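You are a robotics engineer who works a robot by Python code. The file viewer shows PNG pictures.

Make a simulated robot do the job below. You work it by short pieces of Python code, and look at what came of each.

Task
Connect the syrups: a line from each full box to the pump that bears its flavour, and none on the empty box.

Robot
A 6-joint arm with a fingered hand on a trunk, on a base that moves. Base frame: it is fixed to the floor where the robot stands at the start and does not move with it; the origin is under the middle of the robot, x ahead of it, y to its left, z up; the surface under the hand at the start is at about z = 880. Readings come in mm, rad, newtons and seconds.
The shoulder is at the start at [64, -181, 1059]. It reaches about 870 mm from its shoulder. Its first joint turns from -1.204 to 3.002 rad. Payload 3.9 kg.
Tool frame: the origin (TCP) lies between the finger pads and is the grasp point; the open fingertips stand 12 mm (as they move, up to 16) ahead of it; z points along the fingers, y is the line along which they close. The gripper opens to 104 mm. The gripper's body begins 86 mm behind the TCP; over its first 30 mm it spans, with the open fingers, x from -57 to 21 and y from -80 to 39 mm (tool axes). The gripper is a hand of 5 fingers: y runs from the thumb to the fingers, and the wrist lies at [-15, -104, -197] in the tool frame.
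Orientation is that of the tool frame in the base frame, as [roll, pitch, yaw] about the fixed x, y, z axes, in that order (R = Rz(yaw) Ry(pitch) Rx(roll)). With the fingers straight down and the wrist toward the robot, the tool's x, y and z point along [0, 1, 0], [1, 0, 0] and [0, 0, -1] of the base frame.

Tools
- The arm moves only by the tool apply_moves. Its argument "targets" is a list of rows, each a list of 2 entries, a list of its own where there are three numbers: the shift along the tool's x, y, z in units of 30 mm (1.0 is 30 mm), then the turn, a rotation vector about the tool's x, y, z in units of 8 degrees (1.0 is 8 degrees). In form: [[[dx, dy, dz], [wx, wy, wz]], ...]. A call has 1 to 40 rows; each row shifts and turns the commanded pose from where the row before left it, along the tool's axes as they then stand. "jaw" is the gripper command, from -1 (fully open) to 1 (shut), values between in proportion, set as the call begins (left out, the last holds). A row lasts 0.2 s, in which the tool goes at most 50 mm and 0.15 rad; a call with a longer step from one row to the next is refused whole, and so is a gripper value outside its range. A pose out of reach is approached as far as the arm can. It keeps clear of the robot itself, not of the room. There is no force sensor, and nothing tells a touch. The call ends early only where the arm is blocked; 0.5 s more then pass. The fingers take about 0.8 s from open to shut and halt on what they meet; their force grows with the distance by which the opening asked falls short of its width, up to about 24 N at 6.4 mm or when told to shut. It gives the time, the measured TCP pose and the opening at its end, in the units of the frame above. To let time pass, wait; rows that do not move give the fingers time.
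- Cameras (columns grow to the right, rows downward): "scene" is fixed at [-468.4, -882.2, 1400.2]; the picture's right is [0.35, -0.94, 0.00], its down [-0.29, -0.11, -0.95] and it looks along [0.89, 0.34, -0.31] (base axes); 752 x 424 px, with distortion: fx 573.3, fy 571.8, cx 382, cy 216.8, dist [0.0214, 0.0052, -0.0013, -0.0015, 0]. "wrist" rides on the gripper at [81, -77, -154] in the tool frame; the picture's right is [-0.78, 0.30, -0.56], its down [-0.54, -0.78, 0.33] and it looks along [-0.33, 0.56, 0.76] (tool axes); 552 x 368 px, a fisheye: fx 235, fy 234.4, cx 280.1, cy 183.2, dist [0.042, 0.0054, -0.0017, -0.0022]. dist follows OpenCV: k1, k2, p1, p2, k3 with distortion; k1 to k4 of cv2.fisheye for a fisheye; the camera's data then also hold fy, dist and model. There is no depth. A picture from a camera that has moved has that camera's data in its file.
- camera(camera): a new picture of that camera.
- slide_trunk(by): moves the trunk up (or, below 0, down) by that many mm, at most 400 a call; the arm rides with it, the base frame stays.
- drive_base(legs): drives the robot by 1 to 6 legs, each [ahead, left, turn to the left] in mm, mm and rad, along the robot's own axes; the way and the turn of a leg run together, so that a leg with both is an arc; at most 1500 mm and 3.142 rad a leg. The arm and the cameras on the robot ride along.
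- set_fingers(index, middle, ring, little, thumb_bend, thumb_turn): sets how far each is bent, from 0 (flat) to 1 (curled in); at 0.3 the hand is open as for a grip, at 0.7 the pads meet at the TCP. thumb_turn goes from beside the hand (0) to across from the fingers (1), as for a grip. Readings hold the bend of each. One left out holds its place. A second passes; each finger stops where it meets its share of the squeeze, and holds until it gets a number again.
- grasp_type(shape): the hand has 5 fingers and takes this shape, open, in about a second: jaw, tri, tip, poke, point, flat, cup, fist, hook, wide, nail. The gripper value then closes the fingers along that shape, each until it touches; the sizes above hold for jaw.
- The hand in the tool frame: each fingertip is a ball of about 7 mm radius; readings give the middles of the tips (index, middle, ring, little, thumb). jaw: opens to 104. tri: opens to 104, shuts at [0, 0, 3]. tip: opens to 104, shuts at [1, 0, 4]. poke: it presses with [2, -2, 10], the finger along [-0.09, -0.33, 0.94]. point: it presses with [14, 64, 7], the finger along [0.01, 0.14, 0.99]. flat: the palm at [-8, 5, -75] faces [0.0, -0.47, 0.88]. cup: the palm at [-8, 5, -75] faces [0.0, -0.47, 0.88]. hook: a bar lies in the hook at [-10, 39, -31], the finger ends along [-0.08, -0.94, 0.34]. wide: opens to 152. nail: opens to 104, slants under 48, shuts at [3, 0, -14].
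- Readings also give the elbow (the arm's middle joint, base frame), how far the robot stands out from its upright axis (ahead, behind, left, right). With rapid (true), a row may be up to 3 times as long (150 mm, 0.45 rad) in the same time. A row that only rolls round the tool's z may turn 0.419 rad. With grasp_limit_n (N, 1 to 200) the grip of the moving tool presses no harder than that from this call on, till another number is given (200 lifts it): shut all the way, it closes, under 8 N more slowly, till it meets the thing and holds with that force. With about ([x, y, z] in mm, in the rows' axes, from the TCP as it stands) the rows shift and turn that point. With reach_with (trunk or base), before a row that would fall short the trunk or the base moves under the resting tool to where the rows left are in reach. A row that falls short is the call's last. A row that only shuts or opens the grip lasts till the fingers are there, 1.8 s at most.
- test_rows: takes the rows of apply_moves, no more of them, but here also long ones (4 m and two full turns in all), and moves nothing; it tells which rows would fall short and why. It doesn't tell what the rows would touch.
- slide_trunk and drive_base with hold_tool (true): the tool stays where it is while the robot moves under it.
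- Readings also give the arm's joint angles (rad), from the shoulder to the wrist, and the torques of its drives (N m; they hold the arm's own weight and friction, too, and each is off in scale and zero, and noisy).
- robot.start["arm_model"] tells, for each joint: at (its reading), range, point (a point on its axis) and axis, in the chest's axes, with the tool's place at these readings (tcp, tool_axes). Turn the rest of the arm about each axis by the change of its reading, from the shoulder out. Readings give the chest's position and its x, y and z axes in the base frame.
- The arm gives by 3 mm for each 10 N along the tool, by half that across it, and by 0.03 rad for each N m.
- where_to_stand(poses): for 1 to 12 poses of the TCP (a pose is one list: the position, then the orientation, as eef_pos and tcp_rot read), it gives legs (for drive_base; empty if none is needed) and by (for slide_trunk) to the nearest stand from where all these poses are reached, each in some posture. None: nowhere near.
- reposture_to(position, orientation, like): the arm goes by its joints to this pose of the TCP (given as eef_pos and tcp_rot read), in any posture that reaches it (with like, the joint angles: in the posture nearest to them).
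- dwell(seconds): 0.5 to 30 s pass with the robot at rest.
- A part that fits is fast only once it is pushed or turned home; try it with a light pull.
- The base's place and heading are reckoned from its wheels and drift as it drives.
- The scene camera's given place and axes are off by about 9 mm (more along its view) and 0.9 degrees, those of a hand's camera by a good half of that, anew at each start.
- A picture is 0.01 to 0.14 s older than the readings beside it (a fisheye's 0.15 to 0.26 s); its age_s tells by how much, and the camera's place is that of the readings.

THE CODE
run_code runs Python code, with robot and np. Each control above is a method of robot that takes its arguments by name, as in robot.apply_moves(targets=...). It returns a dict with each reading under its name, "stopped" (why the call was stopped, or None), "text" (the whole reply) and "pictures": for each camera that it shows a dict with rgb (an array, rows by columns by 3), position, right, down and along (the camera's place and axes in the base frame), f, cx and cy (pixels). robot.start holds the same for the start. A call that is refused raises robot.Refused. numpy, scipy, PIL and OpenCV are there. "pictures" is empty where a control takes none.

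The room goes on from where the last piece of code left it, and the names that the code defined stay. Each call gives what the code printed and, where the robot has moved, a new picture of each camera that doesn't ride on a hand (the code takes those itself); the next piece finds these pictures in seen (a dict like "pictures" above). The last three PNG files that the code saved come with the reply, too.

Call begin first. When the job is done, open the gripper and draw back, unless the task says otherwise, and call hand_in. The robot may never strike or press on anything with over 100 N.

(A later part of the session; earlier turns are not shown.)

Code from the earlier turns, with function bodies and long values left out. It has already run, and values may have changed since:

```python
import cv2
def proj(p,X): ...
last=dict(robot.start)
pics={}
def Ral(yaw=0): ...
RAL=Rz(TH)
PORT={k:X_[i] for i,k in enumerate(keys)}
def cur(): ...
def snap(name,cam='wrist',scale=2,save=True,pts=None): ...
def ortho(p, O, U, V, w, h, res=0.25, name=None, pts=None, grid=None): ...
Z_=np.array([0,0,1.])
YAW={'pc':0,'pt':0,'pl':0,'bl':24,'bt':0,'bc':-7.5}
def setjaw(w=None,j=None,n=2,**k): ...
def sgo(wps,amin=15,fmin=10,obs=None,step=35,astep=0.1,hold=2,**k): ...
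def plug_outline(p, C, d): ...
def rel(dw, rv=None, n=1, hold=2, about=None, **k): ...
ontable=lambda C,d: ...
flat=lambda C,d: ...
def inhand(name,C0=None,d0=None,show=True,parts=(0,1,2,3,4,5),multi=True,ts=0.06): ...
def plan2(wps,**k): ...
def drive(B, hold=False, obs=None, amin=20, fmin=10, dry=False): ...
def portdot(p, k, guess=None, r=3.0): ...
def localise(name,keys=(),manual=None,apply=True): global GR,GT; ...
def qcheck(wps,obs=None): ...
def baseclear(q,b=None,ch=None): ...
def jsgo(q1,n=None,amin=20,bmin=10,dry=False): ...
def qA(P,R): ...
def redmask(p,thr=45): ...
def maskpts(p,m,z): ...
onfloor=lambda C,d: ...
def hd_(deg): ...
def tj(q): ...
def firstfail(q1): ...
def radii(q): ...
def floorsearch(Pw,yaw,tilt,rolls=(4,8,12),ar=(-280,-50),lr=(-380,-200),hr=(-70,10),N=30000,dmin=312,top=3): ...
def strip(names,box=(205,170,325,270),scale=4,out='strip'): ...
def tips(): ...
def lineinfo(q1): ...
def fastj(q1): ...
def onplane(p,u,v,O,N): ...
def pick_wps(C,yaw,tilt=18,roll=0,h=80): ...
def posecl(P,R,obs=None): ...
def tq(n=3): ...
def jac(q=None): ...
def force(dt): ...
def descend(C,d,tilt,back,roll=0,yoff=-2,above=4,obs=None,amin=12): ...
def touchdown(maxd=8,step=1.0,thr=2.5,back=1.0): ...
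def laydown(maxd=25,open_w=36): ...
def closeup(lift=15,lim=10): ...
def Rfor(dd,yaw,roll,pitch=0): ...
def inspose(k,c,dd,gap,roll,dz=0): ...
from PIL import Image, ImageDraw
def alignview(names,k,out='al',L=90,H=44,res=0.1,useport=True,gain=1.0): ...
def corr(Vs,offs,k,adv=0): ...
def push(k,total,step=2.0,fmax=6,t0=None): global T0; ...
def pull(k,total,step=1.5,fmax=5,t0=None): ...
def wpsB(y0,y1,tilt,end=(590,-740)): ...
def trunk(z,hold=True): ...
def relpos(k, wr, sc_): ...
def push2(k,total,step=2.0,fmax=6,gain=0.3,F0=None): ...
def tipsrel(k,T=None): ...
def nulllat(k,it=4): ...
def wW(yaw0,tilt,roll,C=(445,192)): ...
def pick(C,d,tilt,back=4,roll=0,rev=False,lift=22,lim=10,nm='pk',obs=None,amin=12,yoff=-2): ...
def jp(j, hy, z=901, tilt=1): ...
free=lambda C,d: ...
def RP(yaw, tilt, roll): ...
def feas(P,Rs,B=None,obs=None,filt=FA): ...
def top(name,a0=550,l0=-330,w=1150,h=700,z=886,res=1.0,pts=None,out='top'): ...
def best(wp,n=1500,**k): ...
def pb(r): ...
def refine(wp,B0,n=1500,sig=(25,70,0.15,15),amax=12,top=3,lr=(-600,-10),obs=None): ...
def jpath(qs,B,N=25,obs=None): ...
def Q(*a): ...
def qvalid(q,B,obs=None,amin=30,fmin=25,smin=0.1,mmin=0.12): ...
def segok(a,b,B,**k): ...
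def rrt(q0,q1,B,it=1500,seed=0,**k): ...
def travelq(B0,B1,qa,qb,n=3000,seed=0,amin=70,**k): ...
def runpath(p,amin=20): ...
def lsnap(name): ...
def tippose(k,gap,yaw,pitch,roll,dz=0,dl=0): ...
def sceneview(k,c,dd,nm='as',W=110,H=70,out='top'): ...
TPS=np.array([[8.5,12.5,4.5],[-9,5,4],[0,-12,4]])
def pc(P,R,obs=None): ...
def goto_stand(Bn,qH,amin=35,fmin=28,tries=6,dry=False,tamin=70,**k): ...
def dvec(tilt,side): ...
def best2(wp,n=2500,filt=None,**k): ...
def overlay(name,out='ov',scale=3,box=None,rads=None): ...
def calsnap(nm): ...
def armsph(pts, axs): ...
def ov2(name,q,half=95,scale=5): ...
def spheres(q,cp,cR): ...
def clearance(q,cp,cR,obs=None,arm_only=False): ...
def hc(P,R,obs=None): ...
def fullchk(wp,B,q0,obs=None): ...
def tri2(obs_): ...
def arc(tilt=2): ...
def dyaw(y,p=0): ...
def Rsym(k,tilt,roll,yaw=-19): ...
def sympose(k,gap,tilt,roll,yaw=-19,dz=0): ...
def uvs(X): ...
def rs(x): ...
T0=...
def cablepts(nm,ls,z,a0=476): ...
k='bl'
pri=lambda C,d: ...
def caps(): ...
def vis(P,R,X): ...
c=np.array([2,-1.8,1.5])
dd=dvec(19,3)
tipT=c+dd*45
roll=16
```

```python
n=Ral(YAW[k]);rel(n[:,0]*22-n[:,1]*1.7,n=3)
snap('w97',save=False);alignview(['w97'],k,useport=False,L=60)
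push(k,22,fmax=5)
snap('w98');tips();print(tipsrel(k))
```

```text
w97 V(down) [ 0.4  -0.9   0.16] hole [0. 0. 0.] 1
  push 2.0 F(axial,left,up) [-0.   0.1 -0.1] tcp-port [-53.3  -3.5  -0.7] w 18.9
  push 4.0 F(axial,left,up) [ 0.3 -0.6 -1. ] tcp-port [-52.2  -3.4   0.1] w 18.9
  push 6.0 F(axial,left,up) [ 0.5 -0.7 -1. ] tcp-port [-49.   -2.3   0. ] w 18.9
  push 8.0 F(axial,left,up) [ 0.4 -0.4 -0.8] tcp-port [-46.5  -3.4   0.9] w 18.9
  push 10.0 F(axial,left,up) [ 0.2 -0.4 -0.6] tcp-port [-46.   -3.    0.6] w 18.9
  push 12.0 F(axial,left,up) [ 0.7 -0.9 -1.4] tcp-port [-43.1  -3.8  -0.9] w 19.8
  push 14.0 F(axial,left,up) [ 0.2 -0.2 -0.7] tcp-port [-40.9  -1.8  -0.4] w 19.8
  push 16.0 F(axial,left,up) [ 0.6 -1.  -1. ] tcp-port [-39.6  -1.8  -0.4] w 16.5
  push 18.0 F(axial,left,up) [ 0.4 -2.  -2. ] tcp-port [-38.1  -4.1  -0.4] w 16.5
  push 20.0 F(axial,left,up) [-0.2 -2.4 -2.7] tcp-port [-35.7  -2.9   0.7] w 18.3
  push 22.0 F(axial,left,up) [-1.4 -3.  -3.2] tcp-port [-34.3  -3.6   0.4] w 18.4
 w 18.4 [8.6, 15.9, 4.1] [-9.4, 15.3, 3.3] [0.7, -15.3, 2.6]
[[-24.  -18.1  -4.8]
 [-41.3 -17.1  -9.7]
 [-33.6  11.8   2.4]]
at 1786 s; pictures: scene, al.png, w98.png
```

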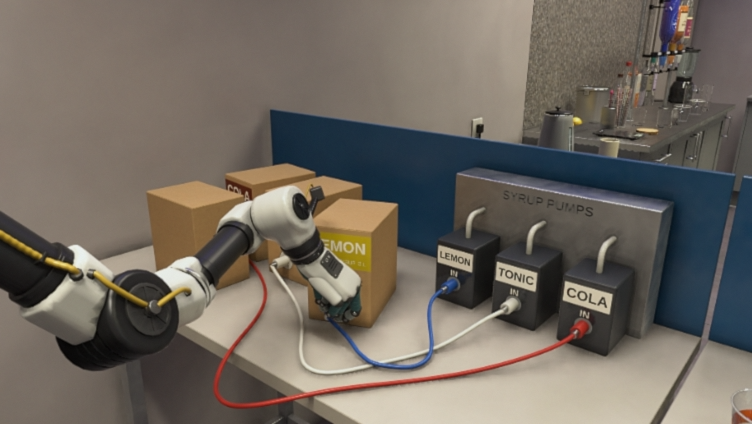

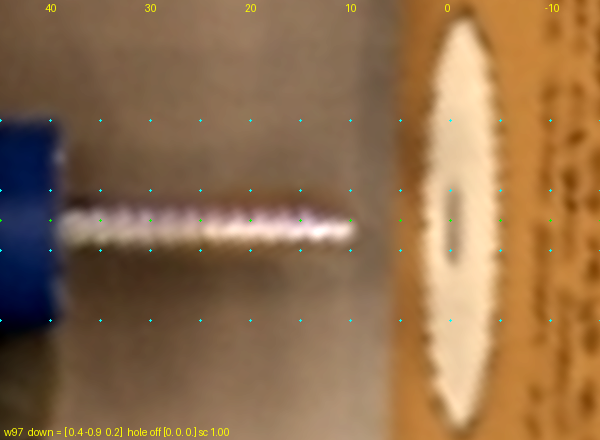

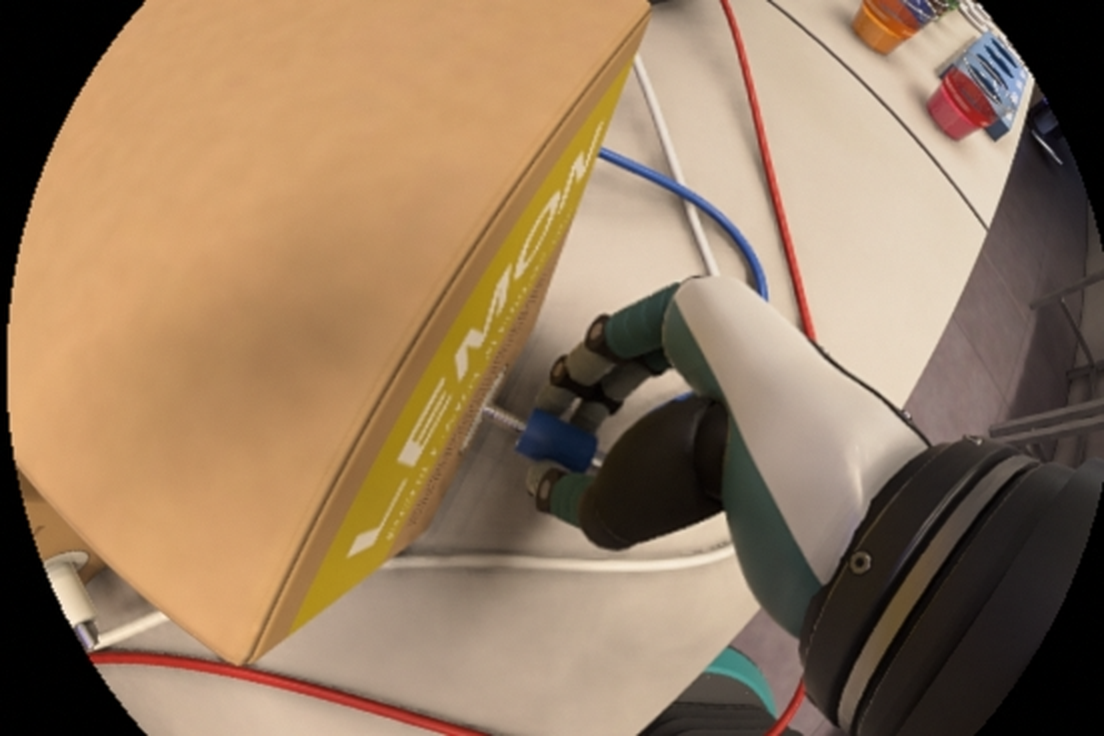

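```python
F=nulllat(k,it=2)
setjaw(j=1,n=2,grasp_limit_n=15)
M=RAL.T@n
for i in range(10):
    lat=np.clip(np.sign(F[1:])*np.clip(np.abs(F[1:])-1.0,0,None)*0.25,-0.5,0.5)
    rel(n[:,0]*1.5+n[:,1]*lat[0]+n[:,2]*lat[1],hold=1);F=M.T@force(tq(2)-T0);T=np.array(last['fingertips'],float)
    print(F.round(1),(n.T@(cur()[0]-PORT[k])).round(1),T[0],T[1],T[4])
    if -F[0]>8 or T[0,1]-T[4,1]<25:break
snap('w99');alignview(['w99'],k,useport=False,L=70);print(tipsrel(k))
```

```text
F [-1.3 -2.3 -2.8]
   F [-1.3 -1.2 -1.6]
 jaw w 17.0 [9.0, 16.3, 4.1] [-9.9, 16.0, 3.3] [0.0, -15.6, 1.8]
[-2.7 -0.1 -0.3] [-34.4  -3.8  -2. ] [ 9.  16.3  4.1] [-9.9 16.   3.3] [ -0.7 -14.4   2.7]
[-4.4 -0.4 -1.1] [-33.4  -3.8  -0.6] [ 9.8 15.6  2.7] [-10.5  13.3   4.3] [ -1.  -14.2   3.2]
[-5.9 -0.9 -1.7] [-32.9  -3.9  -0.7] [ 9.8 15.6  2.7] [-10.5  13.3   4.3] [ -0.7 -15.7   3.2]
[-4.1 -0.2 -1. ] [-28.   -4.9  -0.6] [ 7.9 15.6  3.3] [-10.5  14.1   2.8] [ -1.5 -15.1   2.8]
[-5.3  0.9 -0.2] [-29.   -4.2  -2.7] [ 7.9 15.6  3.3] [-10.5  14.1   2.8] [ -1.5 -15.1   2.8]
[-5.  -0.3 -0.6] [-27.5  -4.   -1.7] [ 7.9 15.6  3.3] [-10.5  14.1   2.8] [ -1.5 -15.1   2.8]
[-6.2  0.8  0.1] [-27.1  -4.2  -1.6] [ 7.9 15.6  3.3] [-9.9 14.   4. ] [ -1.5 -15.1   2.8]
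[-7.8  0.2 -1.6] [-25.5  -2.9  -1.2] [ 9.3 15.4  2.9] [-9.9 14.   4. ] [ -1.2 -16.4   3.7]
[-8.5  0.2 -1.5] [-25.1  -3.1  -1.3] [ 9.3 15.4  2.9] [-9.9 14.   4. ] [ -0.5 -15.5   1.6]
w99 V(down) [ 0.4  -0.9   0.15] hole [0. 0. 0.] 1
[[-14.5 -17.4  -5.2]
 [-32.4 -15.  -11.9]
 [-25.9  12.3   1.4]]
at 1801 s; pictures: scene, w99.png, al.png
```

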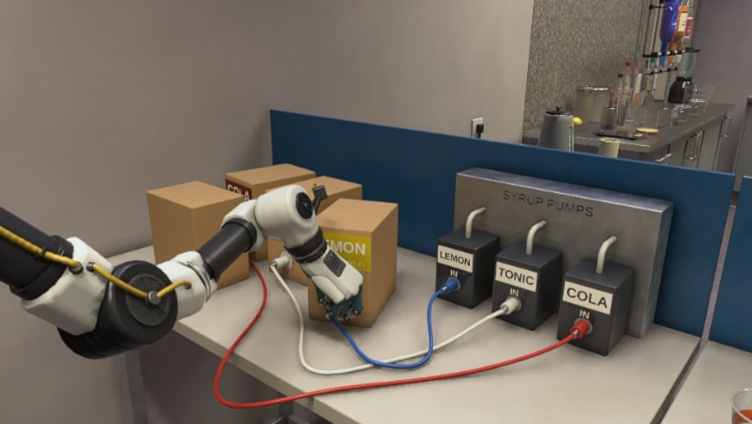

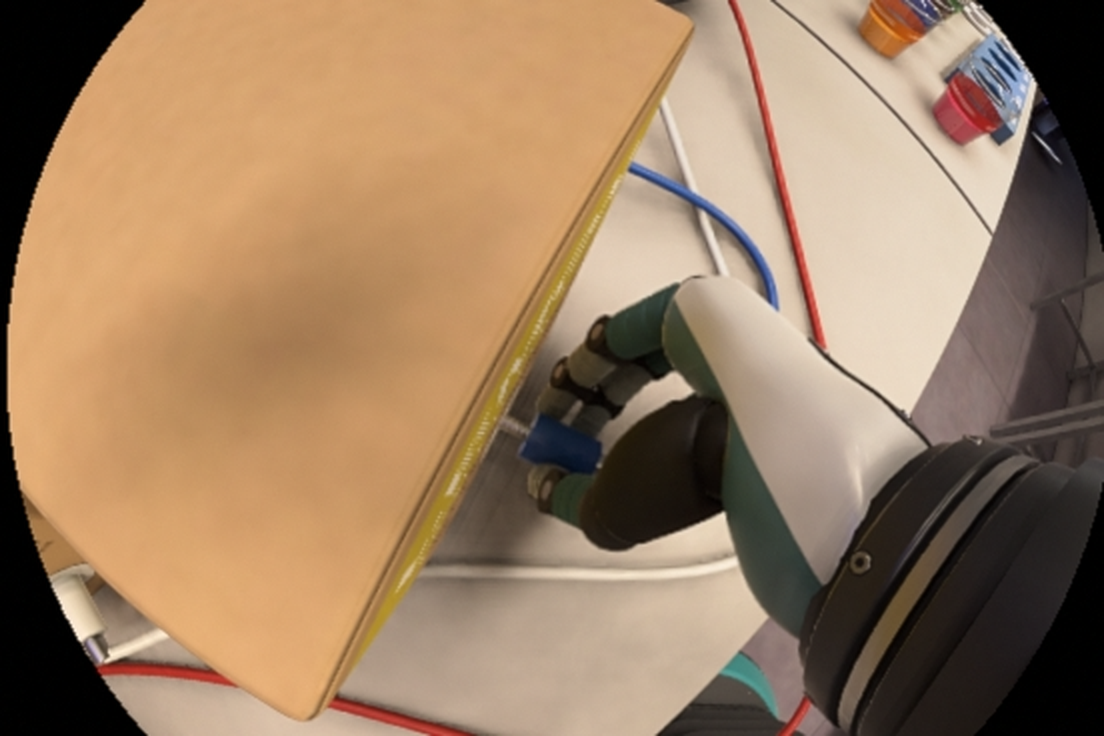

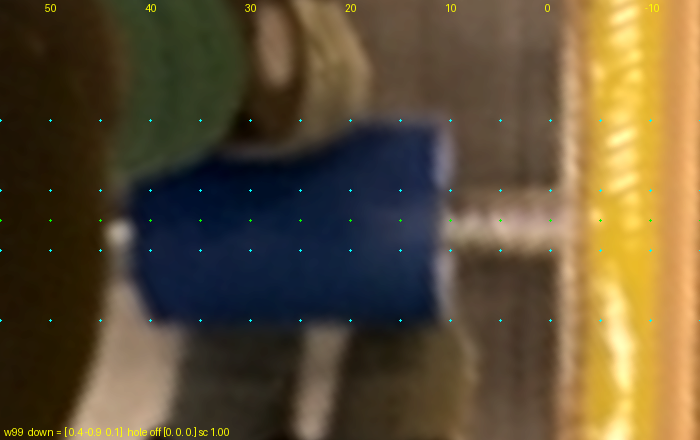

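```python
rel(-n[:,0]*6,hold=1);print((M.T@force(tq(2)-T0)).round(1))
setjaw(26,n=2,grasp_limit_n=10);setjaw(38,n=2)
P,R=cur()
if sgo([(P-n[:,0]*12+Z_*8,R)],fmin=5,amin=12,step=8):
    snap('w100');alignview(['w100'],k,useport=False,L=100,H=60);print(tipsrel(k))
for tilt_ in (22,27,32):print(tilt_,[(r_,int(hc(*sympose(k,50,tilt_,r_))[0]),int(hc(*sympose(k,30,tilt_,r_))[0])) for r_ in (-5,0,5,10,15)])
```

```text
[-3.9  1.2  0.7]
 jaw w 23.9 [8.3, 18.1, 2.4] [-10.0, 18.2, 3.6] [-0.1, -20.4, 2.9]
 jaw w 39.1 [9.5, 26.3, 3.9] [-9.0, 27.4, 4.1] [0.0, -28.3, 3.1]
 chk ok True s 0.34 m 0.57 arm {'lemon': 15} fing {'table': 17, 'lemon': 6} [ 0.39  0.51  1.31  0.09 -1.44  1.72]
 at [ 483.6 -338.9  934.1] err [-0.6  1.5  2.6] rot err deg [0. 0. 0.] w 39.1
w100 V(down) [ 0.4  -0.9   0.15] hole [0. 0. 0.] 1
[[-25.  -28.4  -1.8]
 [-42.  -28.8  -7.3]
 [-36.9  24.1  11.7]]
22 [(-5, 16, 13), (0, 14, 11), (5, 17, 14), (10, 21, 18), (15, 23, 21)]
27 [(-5, 26, 18), (0, 23, 14), (5, 25, 16), (10, 28, 21), (15, 31, 23)]
32 [(-5, 38, 26), (0, 34, 21), (5, 34, 22), (10, 37, 25), (15, 40, 28)]
at 1806 s; pictures: scene, w100.png, al.png
```

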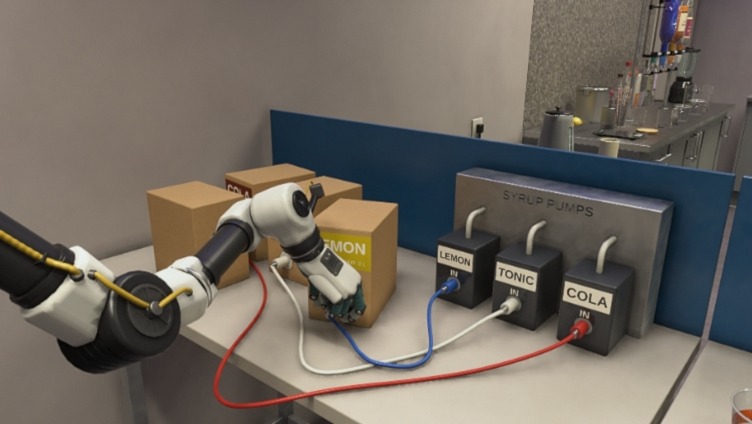

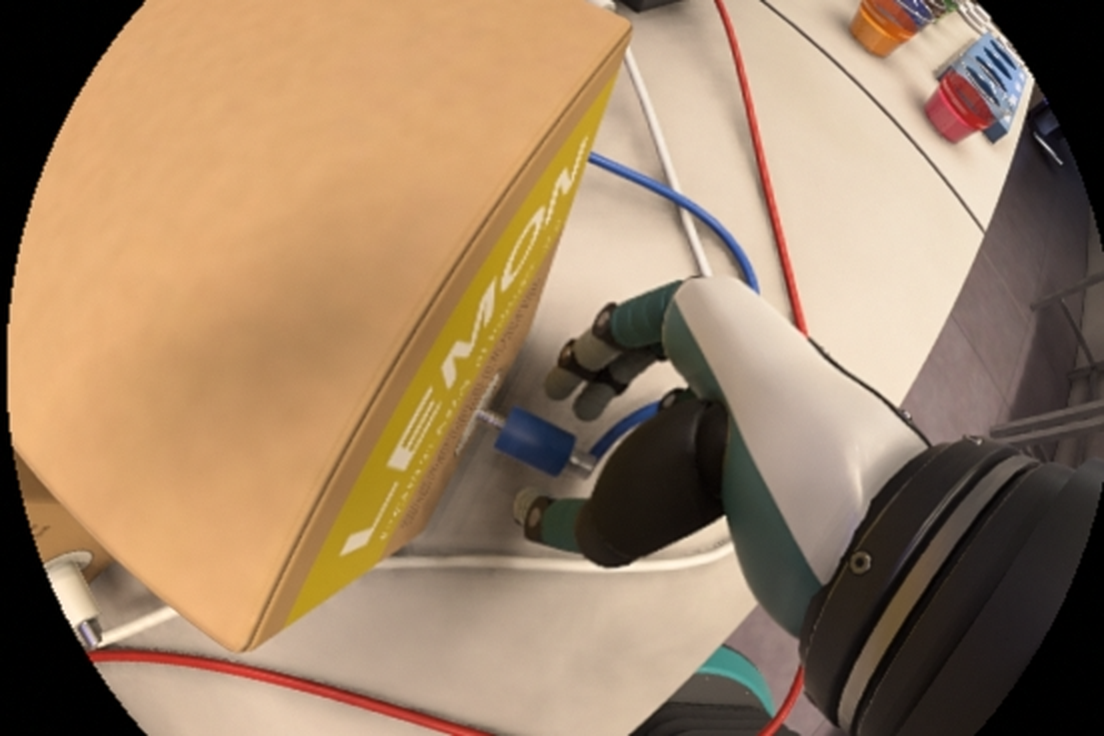

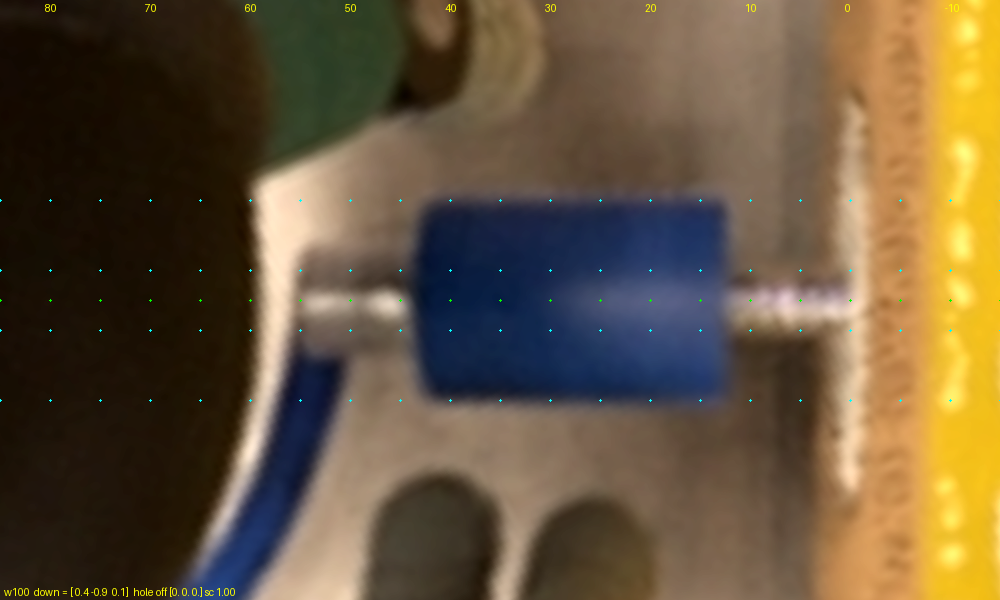

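```python
P,R=sympose(k,50.5,28,5,dz=-1.5)
if sgo([(P+Z_*10,R),(P,R)],fmin=5,amin=12,step=8):
    print(tipsrel(k,TPS));snap('w101',save=False)
    T0=tq(3)
    setjaw(16,n=2,grasp_limit_n=22);print(tipsrel(k));print((M.T@force(tq(3)-T0)).round(1))
    snap('w102');alignview(['w101','w102'],k,useport=False,L=100,H=50)
```

```text
chk ok True s 0.35 m 0.44 arm {'lemon': 28} fing {'table': 26, 'lemon': 18} [ 0.37  0.34  1.27 -0.38 -1.54  2.15]
 at [ 462.9 -342.3  927.5] err [-0.3 -0.8 -0.6] rot err deg [ 0.1  0.1 -0.2] w 39.1
[[-51.5 -13.5  -1.1]
 [-63.9  -0.6  -7.7]
 [-50.8  12.4  -2.3]]
 jaw w 13.3 [8.2, 14.5, 4.2] [-8.7, 14.7, 4.2] [0.1, -15.9, 3.2]
[[-52.4 -15.1  -0.6]
 [-66.5  -9.7  -8.1]
 [-49.6  16.3  -0.8]]
[ 0.  -0.2 -0. ]
w101 V(down) [ 0.38 -0.86  0.34] hole [0. 0. 0.] 1
w102 V(down) [ 0.38 -0.86  0.34] hole [0. 0. 0.] 1
at 1811 s; pictures: scene, w102.png, al.png
```

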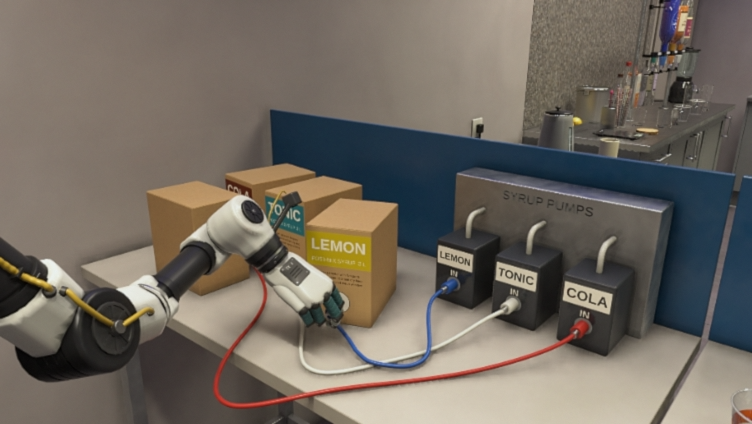

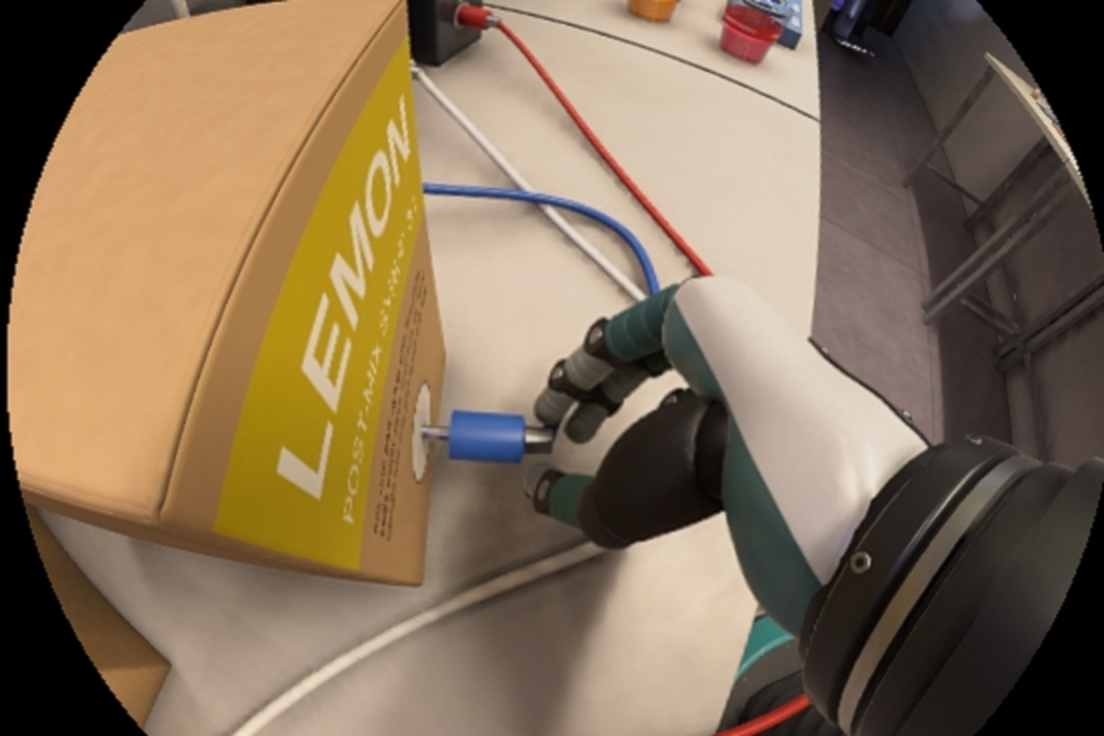

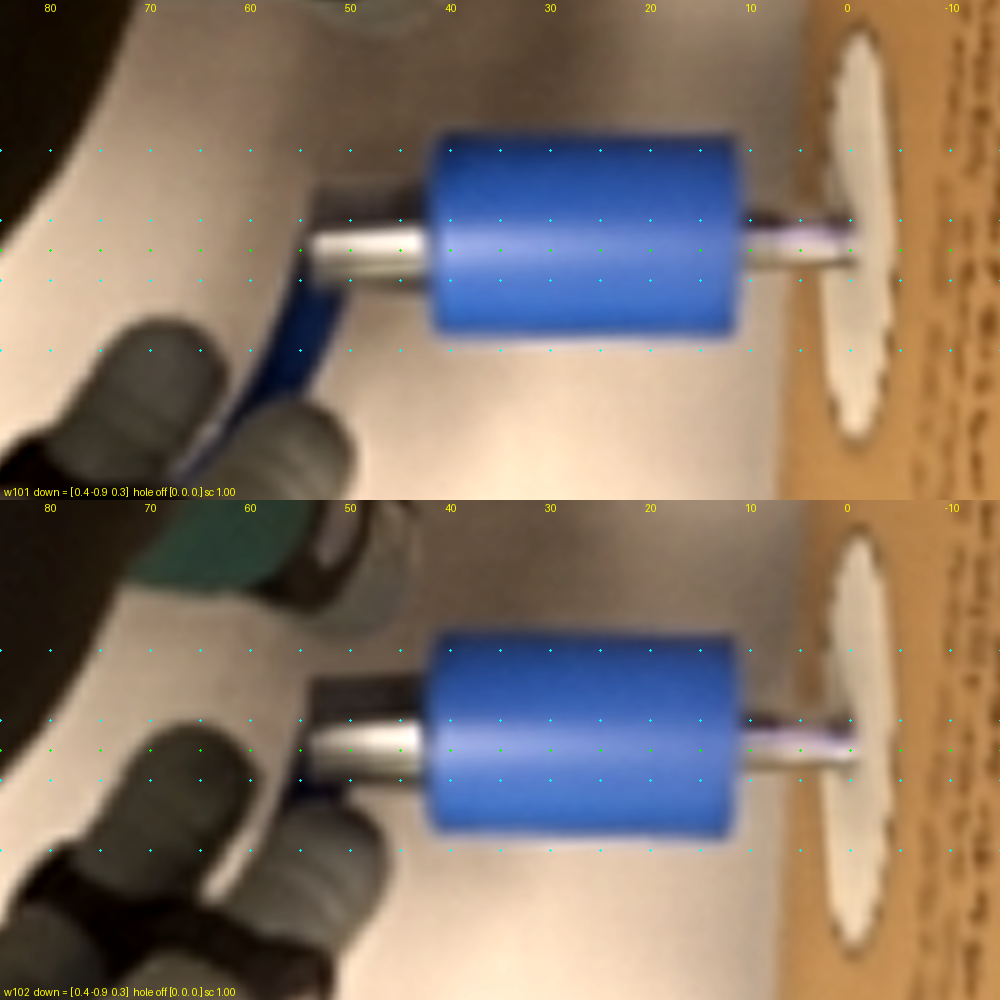

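```python
rel(n[:,0]*2.5-n[:,1]*1.0-Z_*0.7,hold=1);T0=tq(3)
setjaw(j=1,n=4,grasp_limit_n=22);print(tipsrel(k));F=M.T@force(tq(3)-T0);print(F.round(1))
snap('w103');alignview(['w103'],k,useport=False,L=100,H=50)
```

```text
jaw w 0.1 [11.2, 8.8, 4.5] [-8.0, -3.4, 0.8] [0.6, -8.2, 1.7]
[[-48.1 -11.2  -0.8]
 [-61.7   6.9  -4.9]
 [-52.6   8.5  -1.5]]
[-1.1 -1.1  0.9]
w103 V(down) [ 0.38 -0.86  0.32] hole [0. 0. 0.] 1
at 1815 s; pictures: scene, w103.png, al.png
```

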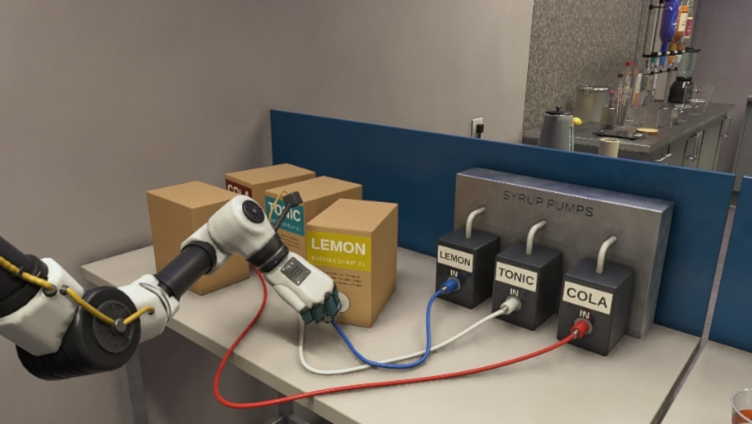

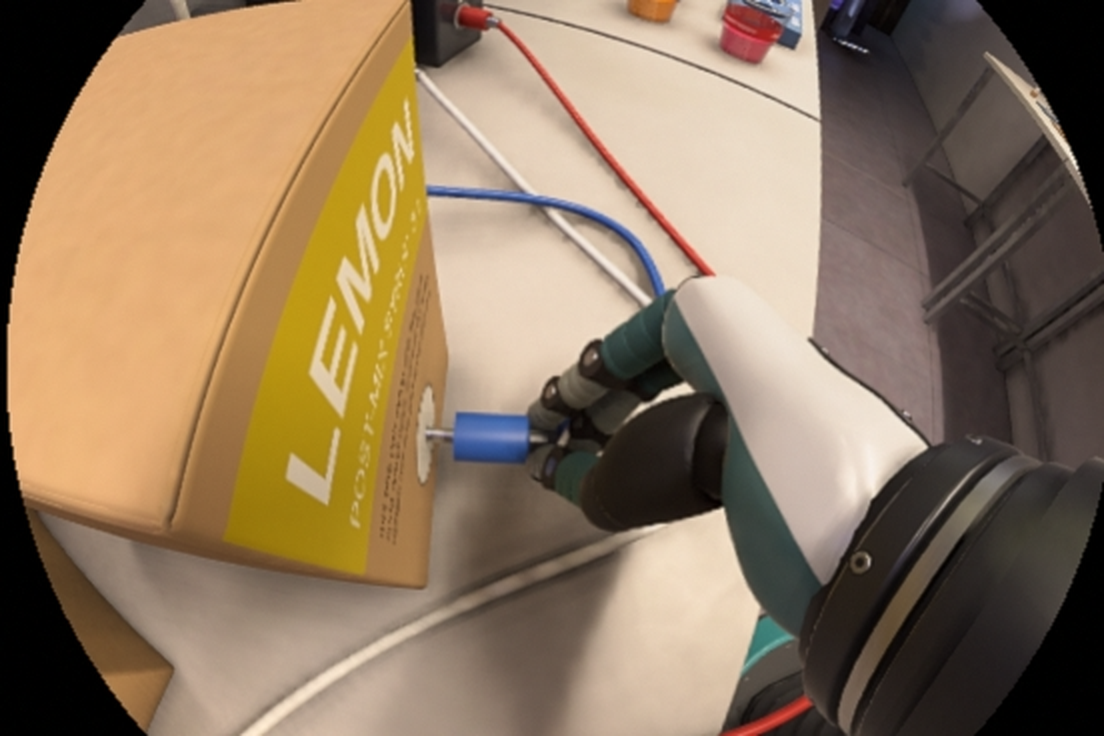

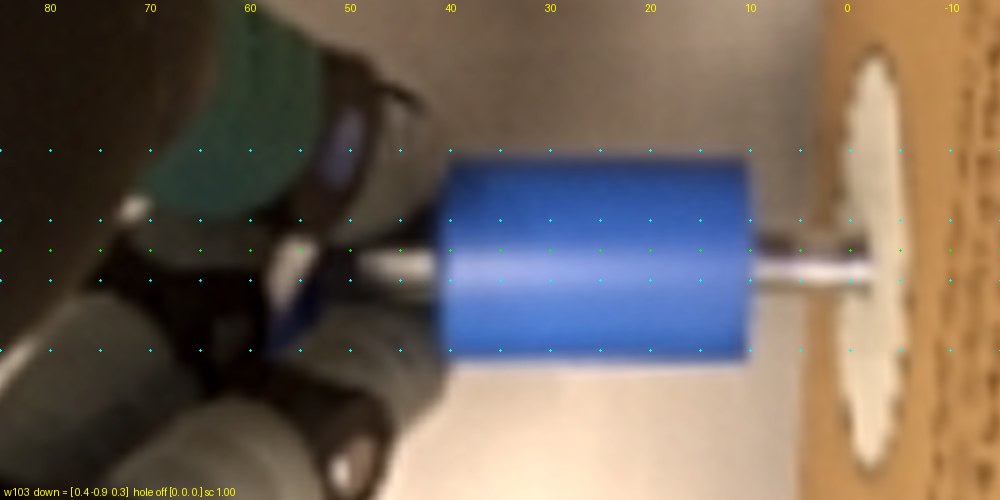

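```python
push2(k,13.5,step=1.5,fmax=11,gain=0.2,F0=F)
print(tipsrel(k));snap('w104');alignview(['w104'],k,useport=False,L=100,H=50)
```

```text
push 1.5 F [-2.   0.1  1.8] tcp-port [-54.9  -0.   -1.1] w 0.1
  push 3.0 F [-3.6  0.4  2.1] tcp-port [-54.   -0.2  -0.4] w 0.1
  push 4.5 F [-4.5 -0.1  1. ] tcp-port [-53.8  -0.4  -0.1] w 0.1
  push 6.0 F [-5.8 -0.5  0.5] tcp-port [-54.5  -0.5  -0.1] w 0.1
  push 7.5 F [-7.7 -1.3  0.1] tcp-port [-54.5   0.7  -0.3] w 0.1
  push 9.0 F [-8.8 -0.3  0.4] tcp-port [-54.1   0.2  -0.1] w 0.1
  push 10.5 F [-11.2  -0.5   0.9] tcp-port [-52.5  -0.1   1.3] w 0.1
[[-45.6 -12.9  -1.3]
 [-58.3   6.8  -3.4]
 [-49.3   7.3   0.3]]
w104 V(down) [ 0.39 -0.87  0.32] hole [0. 0. 0.] 1
at 1823 s; pictures: scene, w104.png, al.png
```

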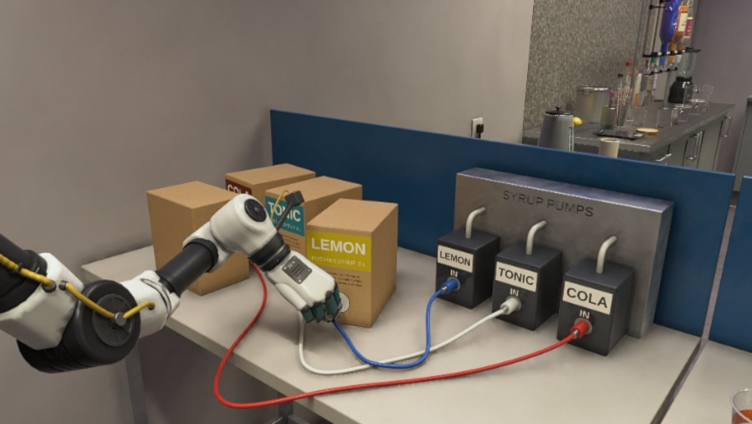

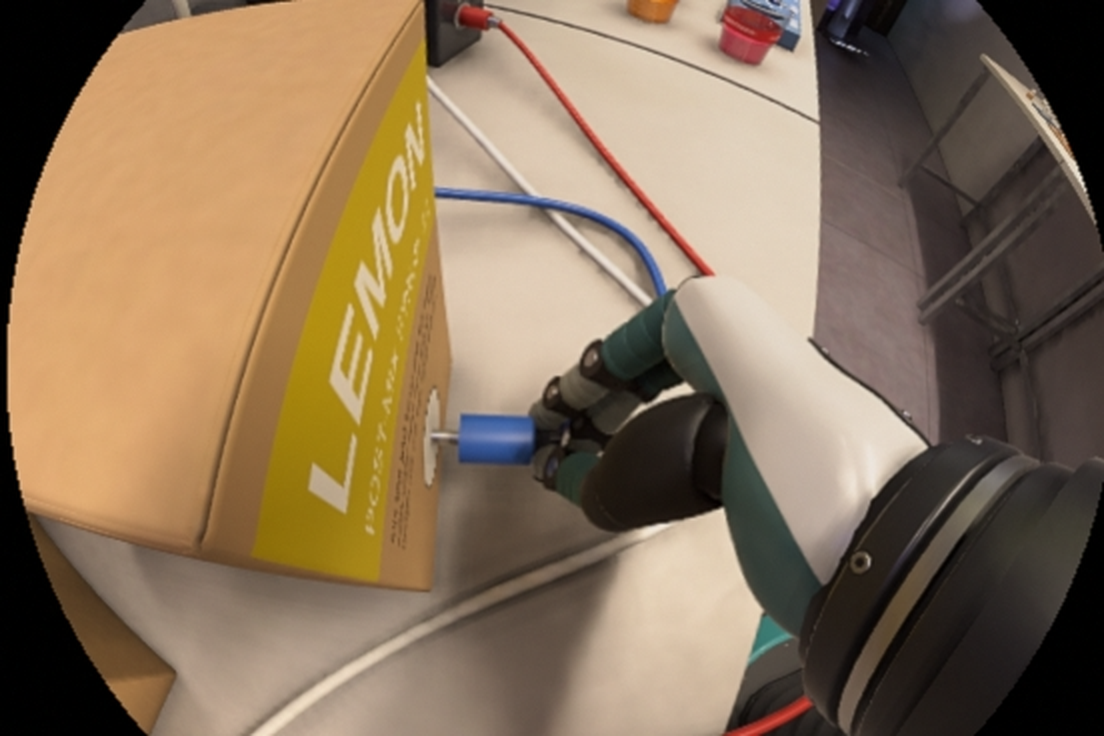

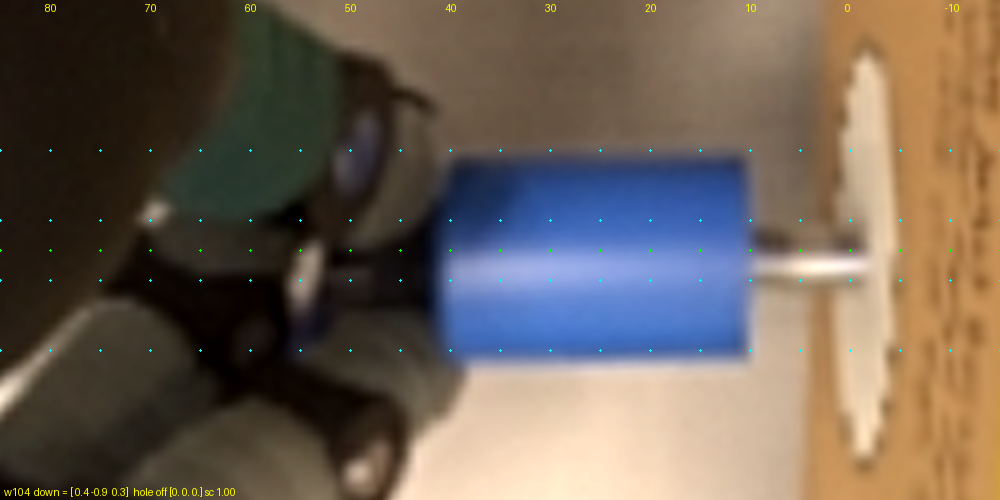

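```python
push2(k,6,step=1.5,fmax=15,gain=0.2)
print(tipsrel(k));snap('w105',save=False);alignview(['w104','w105'],k,useport=False,L=100,H=50)
```

```text
push 1.5 F [-12.9  -0.7   0.6] tcp-port [-52.1   0.    1.4] w 0.1
  push 3.0 F [-14.8  -0.    0.7] tcp-port [-52.2  -0.6  -0.5] w 0.1
  push 4.5 F [-16.6   0.2   0.9] tcp-port [-51.4  -0.1   0.9] w 0.1
[[-44.5 -12.9  -1.8]
 [-57.1   7.9  -3.9]
 [-48.2   7.2  -0.1]]
w104 V(down) [ 0.39 -0.87  0.32] hole [0. 0. 0.] 1
w105 V(down) [ 0.39 -0.87  0.32] hole [0. 0. 0.] 1
at 1827 s; pictures: scene, al.png
```

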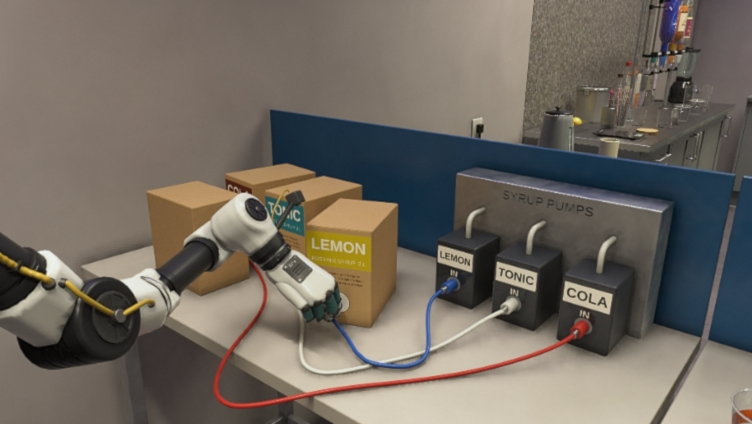

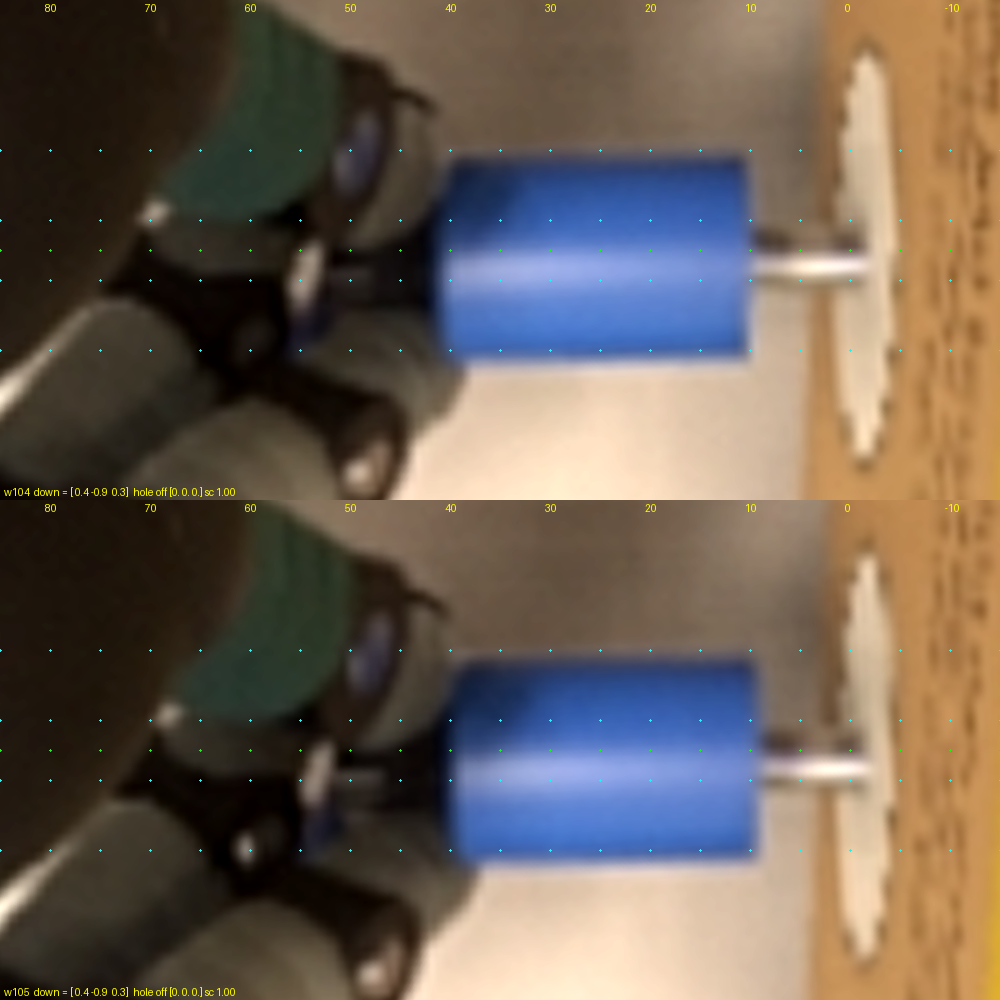

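```python
push2(k,4.5,step=1.5,fmax=22,gain=0.2)
print(tipsrel(k));snap('w106',save=False);alignview(['w105','w106'],k,useport=False,L=100,H=50)
```

```text
push 1.5 F [-17.5  -0.1   0.7] tcp-port [-51.1  -1.3   0.4] w 0.1
  push 3.0 F [-10.2  -0.1   0.4] tcp-port [-44.2  -0.6   0.6] w 0.1
  push 4.5 F [-10.1  -1.2  -0.4] tcp-port [-42.5  -0.6   0.2] w 0.1
[[-35.6 -13.4  -2.4]
 [-48.1   7.4  -4.7]
 [-39.3   6.8  -0.8]]
w105 V(down) [ 0.39 -0.87  0.32] hole [0. 0. 0.] 1
w106 V(down) [ 0.39 -0.87  0.32] hole [0. 0. 0.] 1
at 1830 s; pictures: scene, al.png
```

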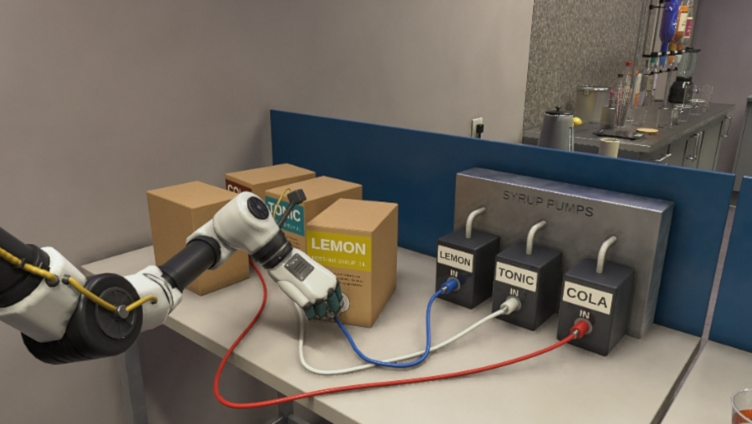

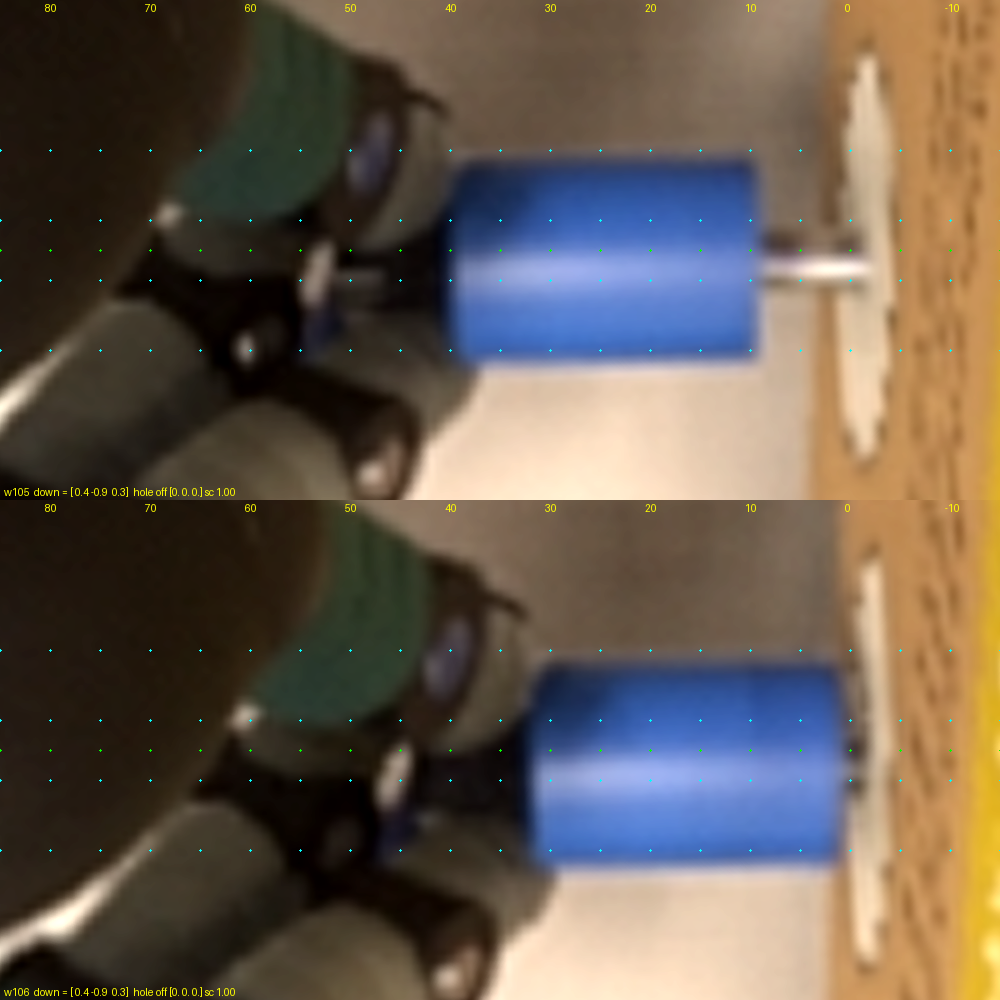

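```python
push2(k,10.5,step=1.5,fmax=17,gain=0.2)
print(tipsrel(k));snap('w107',save=False);alignview(['w106','w107'],k,useport=False,L=100,H=50)
```

```text
push 1.5 F [-10.4  -1.3   0. ] tcp-port [-41.4  -0.5   0.1] w 0.1
  push 3.0 F [-11.   -0.7   0.3] tcp-port [-40.7  -0.6   0.1] w 0.1
  push 4.5 F [-13.1   0.4   0.2] tcp-port [-40.7   0.6   1.7] w 0.1
  push 6.0 F [-13.9   0.2  -0.3] tcp-port [-40.6   0.6   1.8] w 0.1
  push 7.5 F [-16.8   0.2  -0.3] tcp-port [-40.4   0.7   1.8] w 0.1
  push 9.0 F [-14.6  -1.7  -0.6] tcp-port [-35.9  -0.4   1.3] w 0.1
  push 10.5 F [-16.8  -0.    0.2] tcp-port [-35.8  -0.5   1.2] w 0.1
[[-28.9 -13.3  -1.4]
 [-41.5   7.5  -3.6]
 [-32.6   6.9   0.2]]
w106 V(down) [ 0.39 -0.87  0.32] hole [0. 0. 0.] 1
w107 V(down) [ 0.39 -0.87  0.32] hole [0. 0. 0.] 1
at 1838 s; pictures: scene, al.png
```

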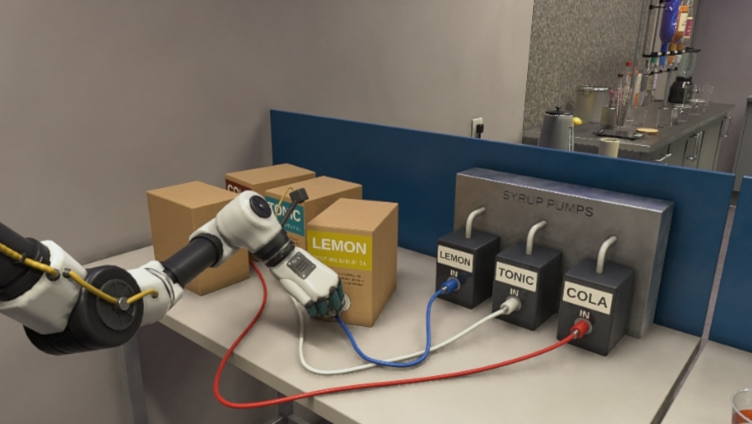

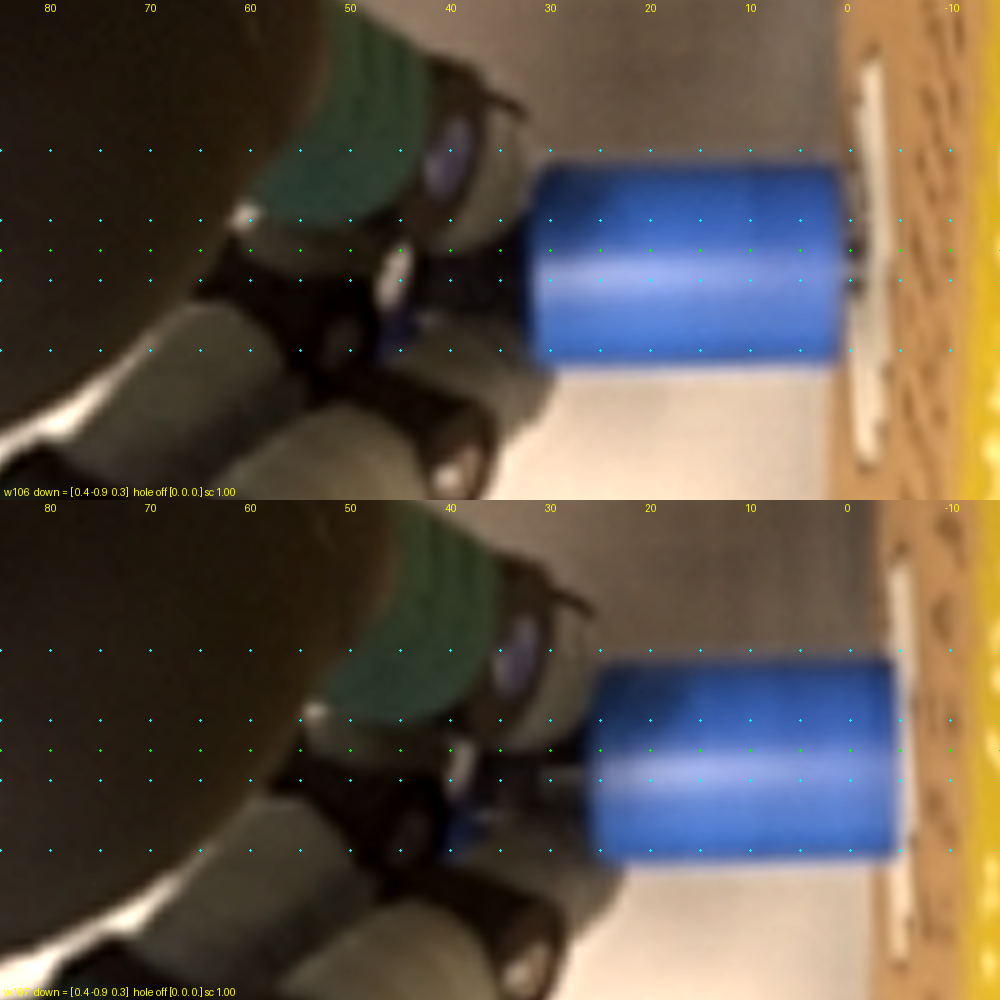

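```python
for i in range(4):
    rel(-n[:,0]*3.5,hold=1);F=M.T@force(tq(2)-T0);print(F.round(1))
    if F[0]>-3:break
setjaw(22,n=3,grasp_limit_n=10);setjaw(42,n=3)
P,R=cur();snap('w108',save=False)
if sgo([(P+Z_*22-n[:,0]*2,R)],fmin=5,amin=12,step=8):
    snap('w109');alignview(['w108','w109'],k,useport=False,L=100,H=50)
```

```text
[-13.4  -0.3   1.3]
[-8.3 -1.   0.1]
[-4.7 -0.6 -0.1]
[-1.2 -1.7 -1.3]
 jaw w 22.5 [8.5, 17.2, 4.7] [-8.9, 20.3, 4.3] [0.0, -18.9, 3.1]
 jaw w 43.6 [9.1, 28.8, 4.7] [-8.2, 30.2, 3.8] [0.0, -30.2, 3.0]
 chk ok True s 0.36 m 0.45 arm {'lemon': 18} fing {'table': 26, 'lemon': 19} [ 0.45  0.34  1.24 -0.38 -1.56  2.11]
 at [ 478.3 -337.7  948.8] err [-1.3 -0.1 -1.3] rot err deg [-0.  -0.1 -0.1] w 43.6
w108 V(down) [ 0.39 -0.87  0.31] hole [0. 0. 0.] 1
w109 V(down) [ 0.39 -0.87  0.29] hole [0. 0. 0.] 1
at 1846 s; pictures: scene, w109.png, al.png
```

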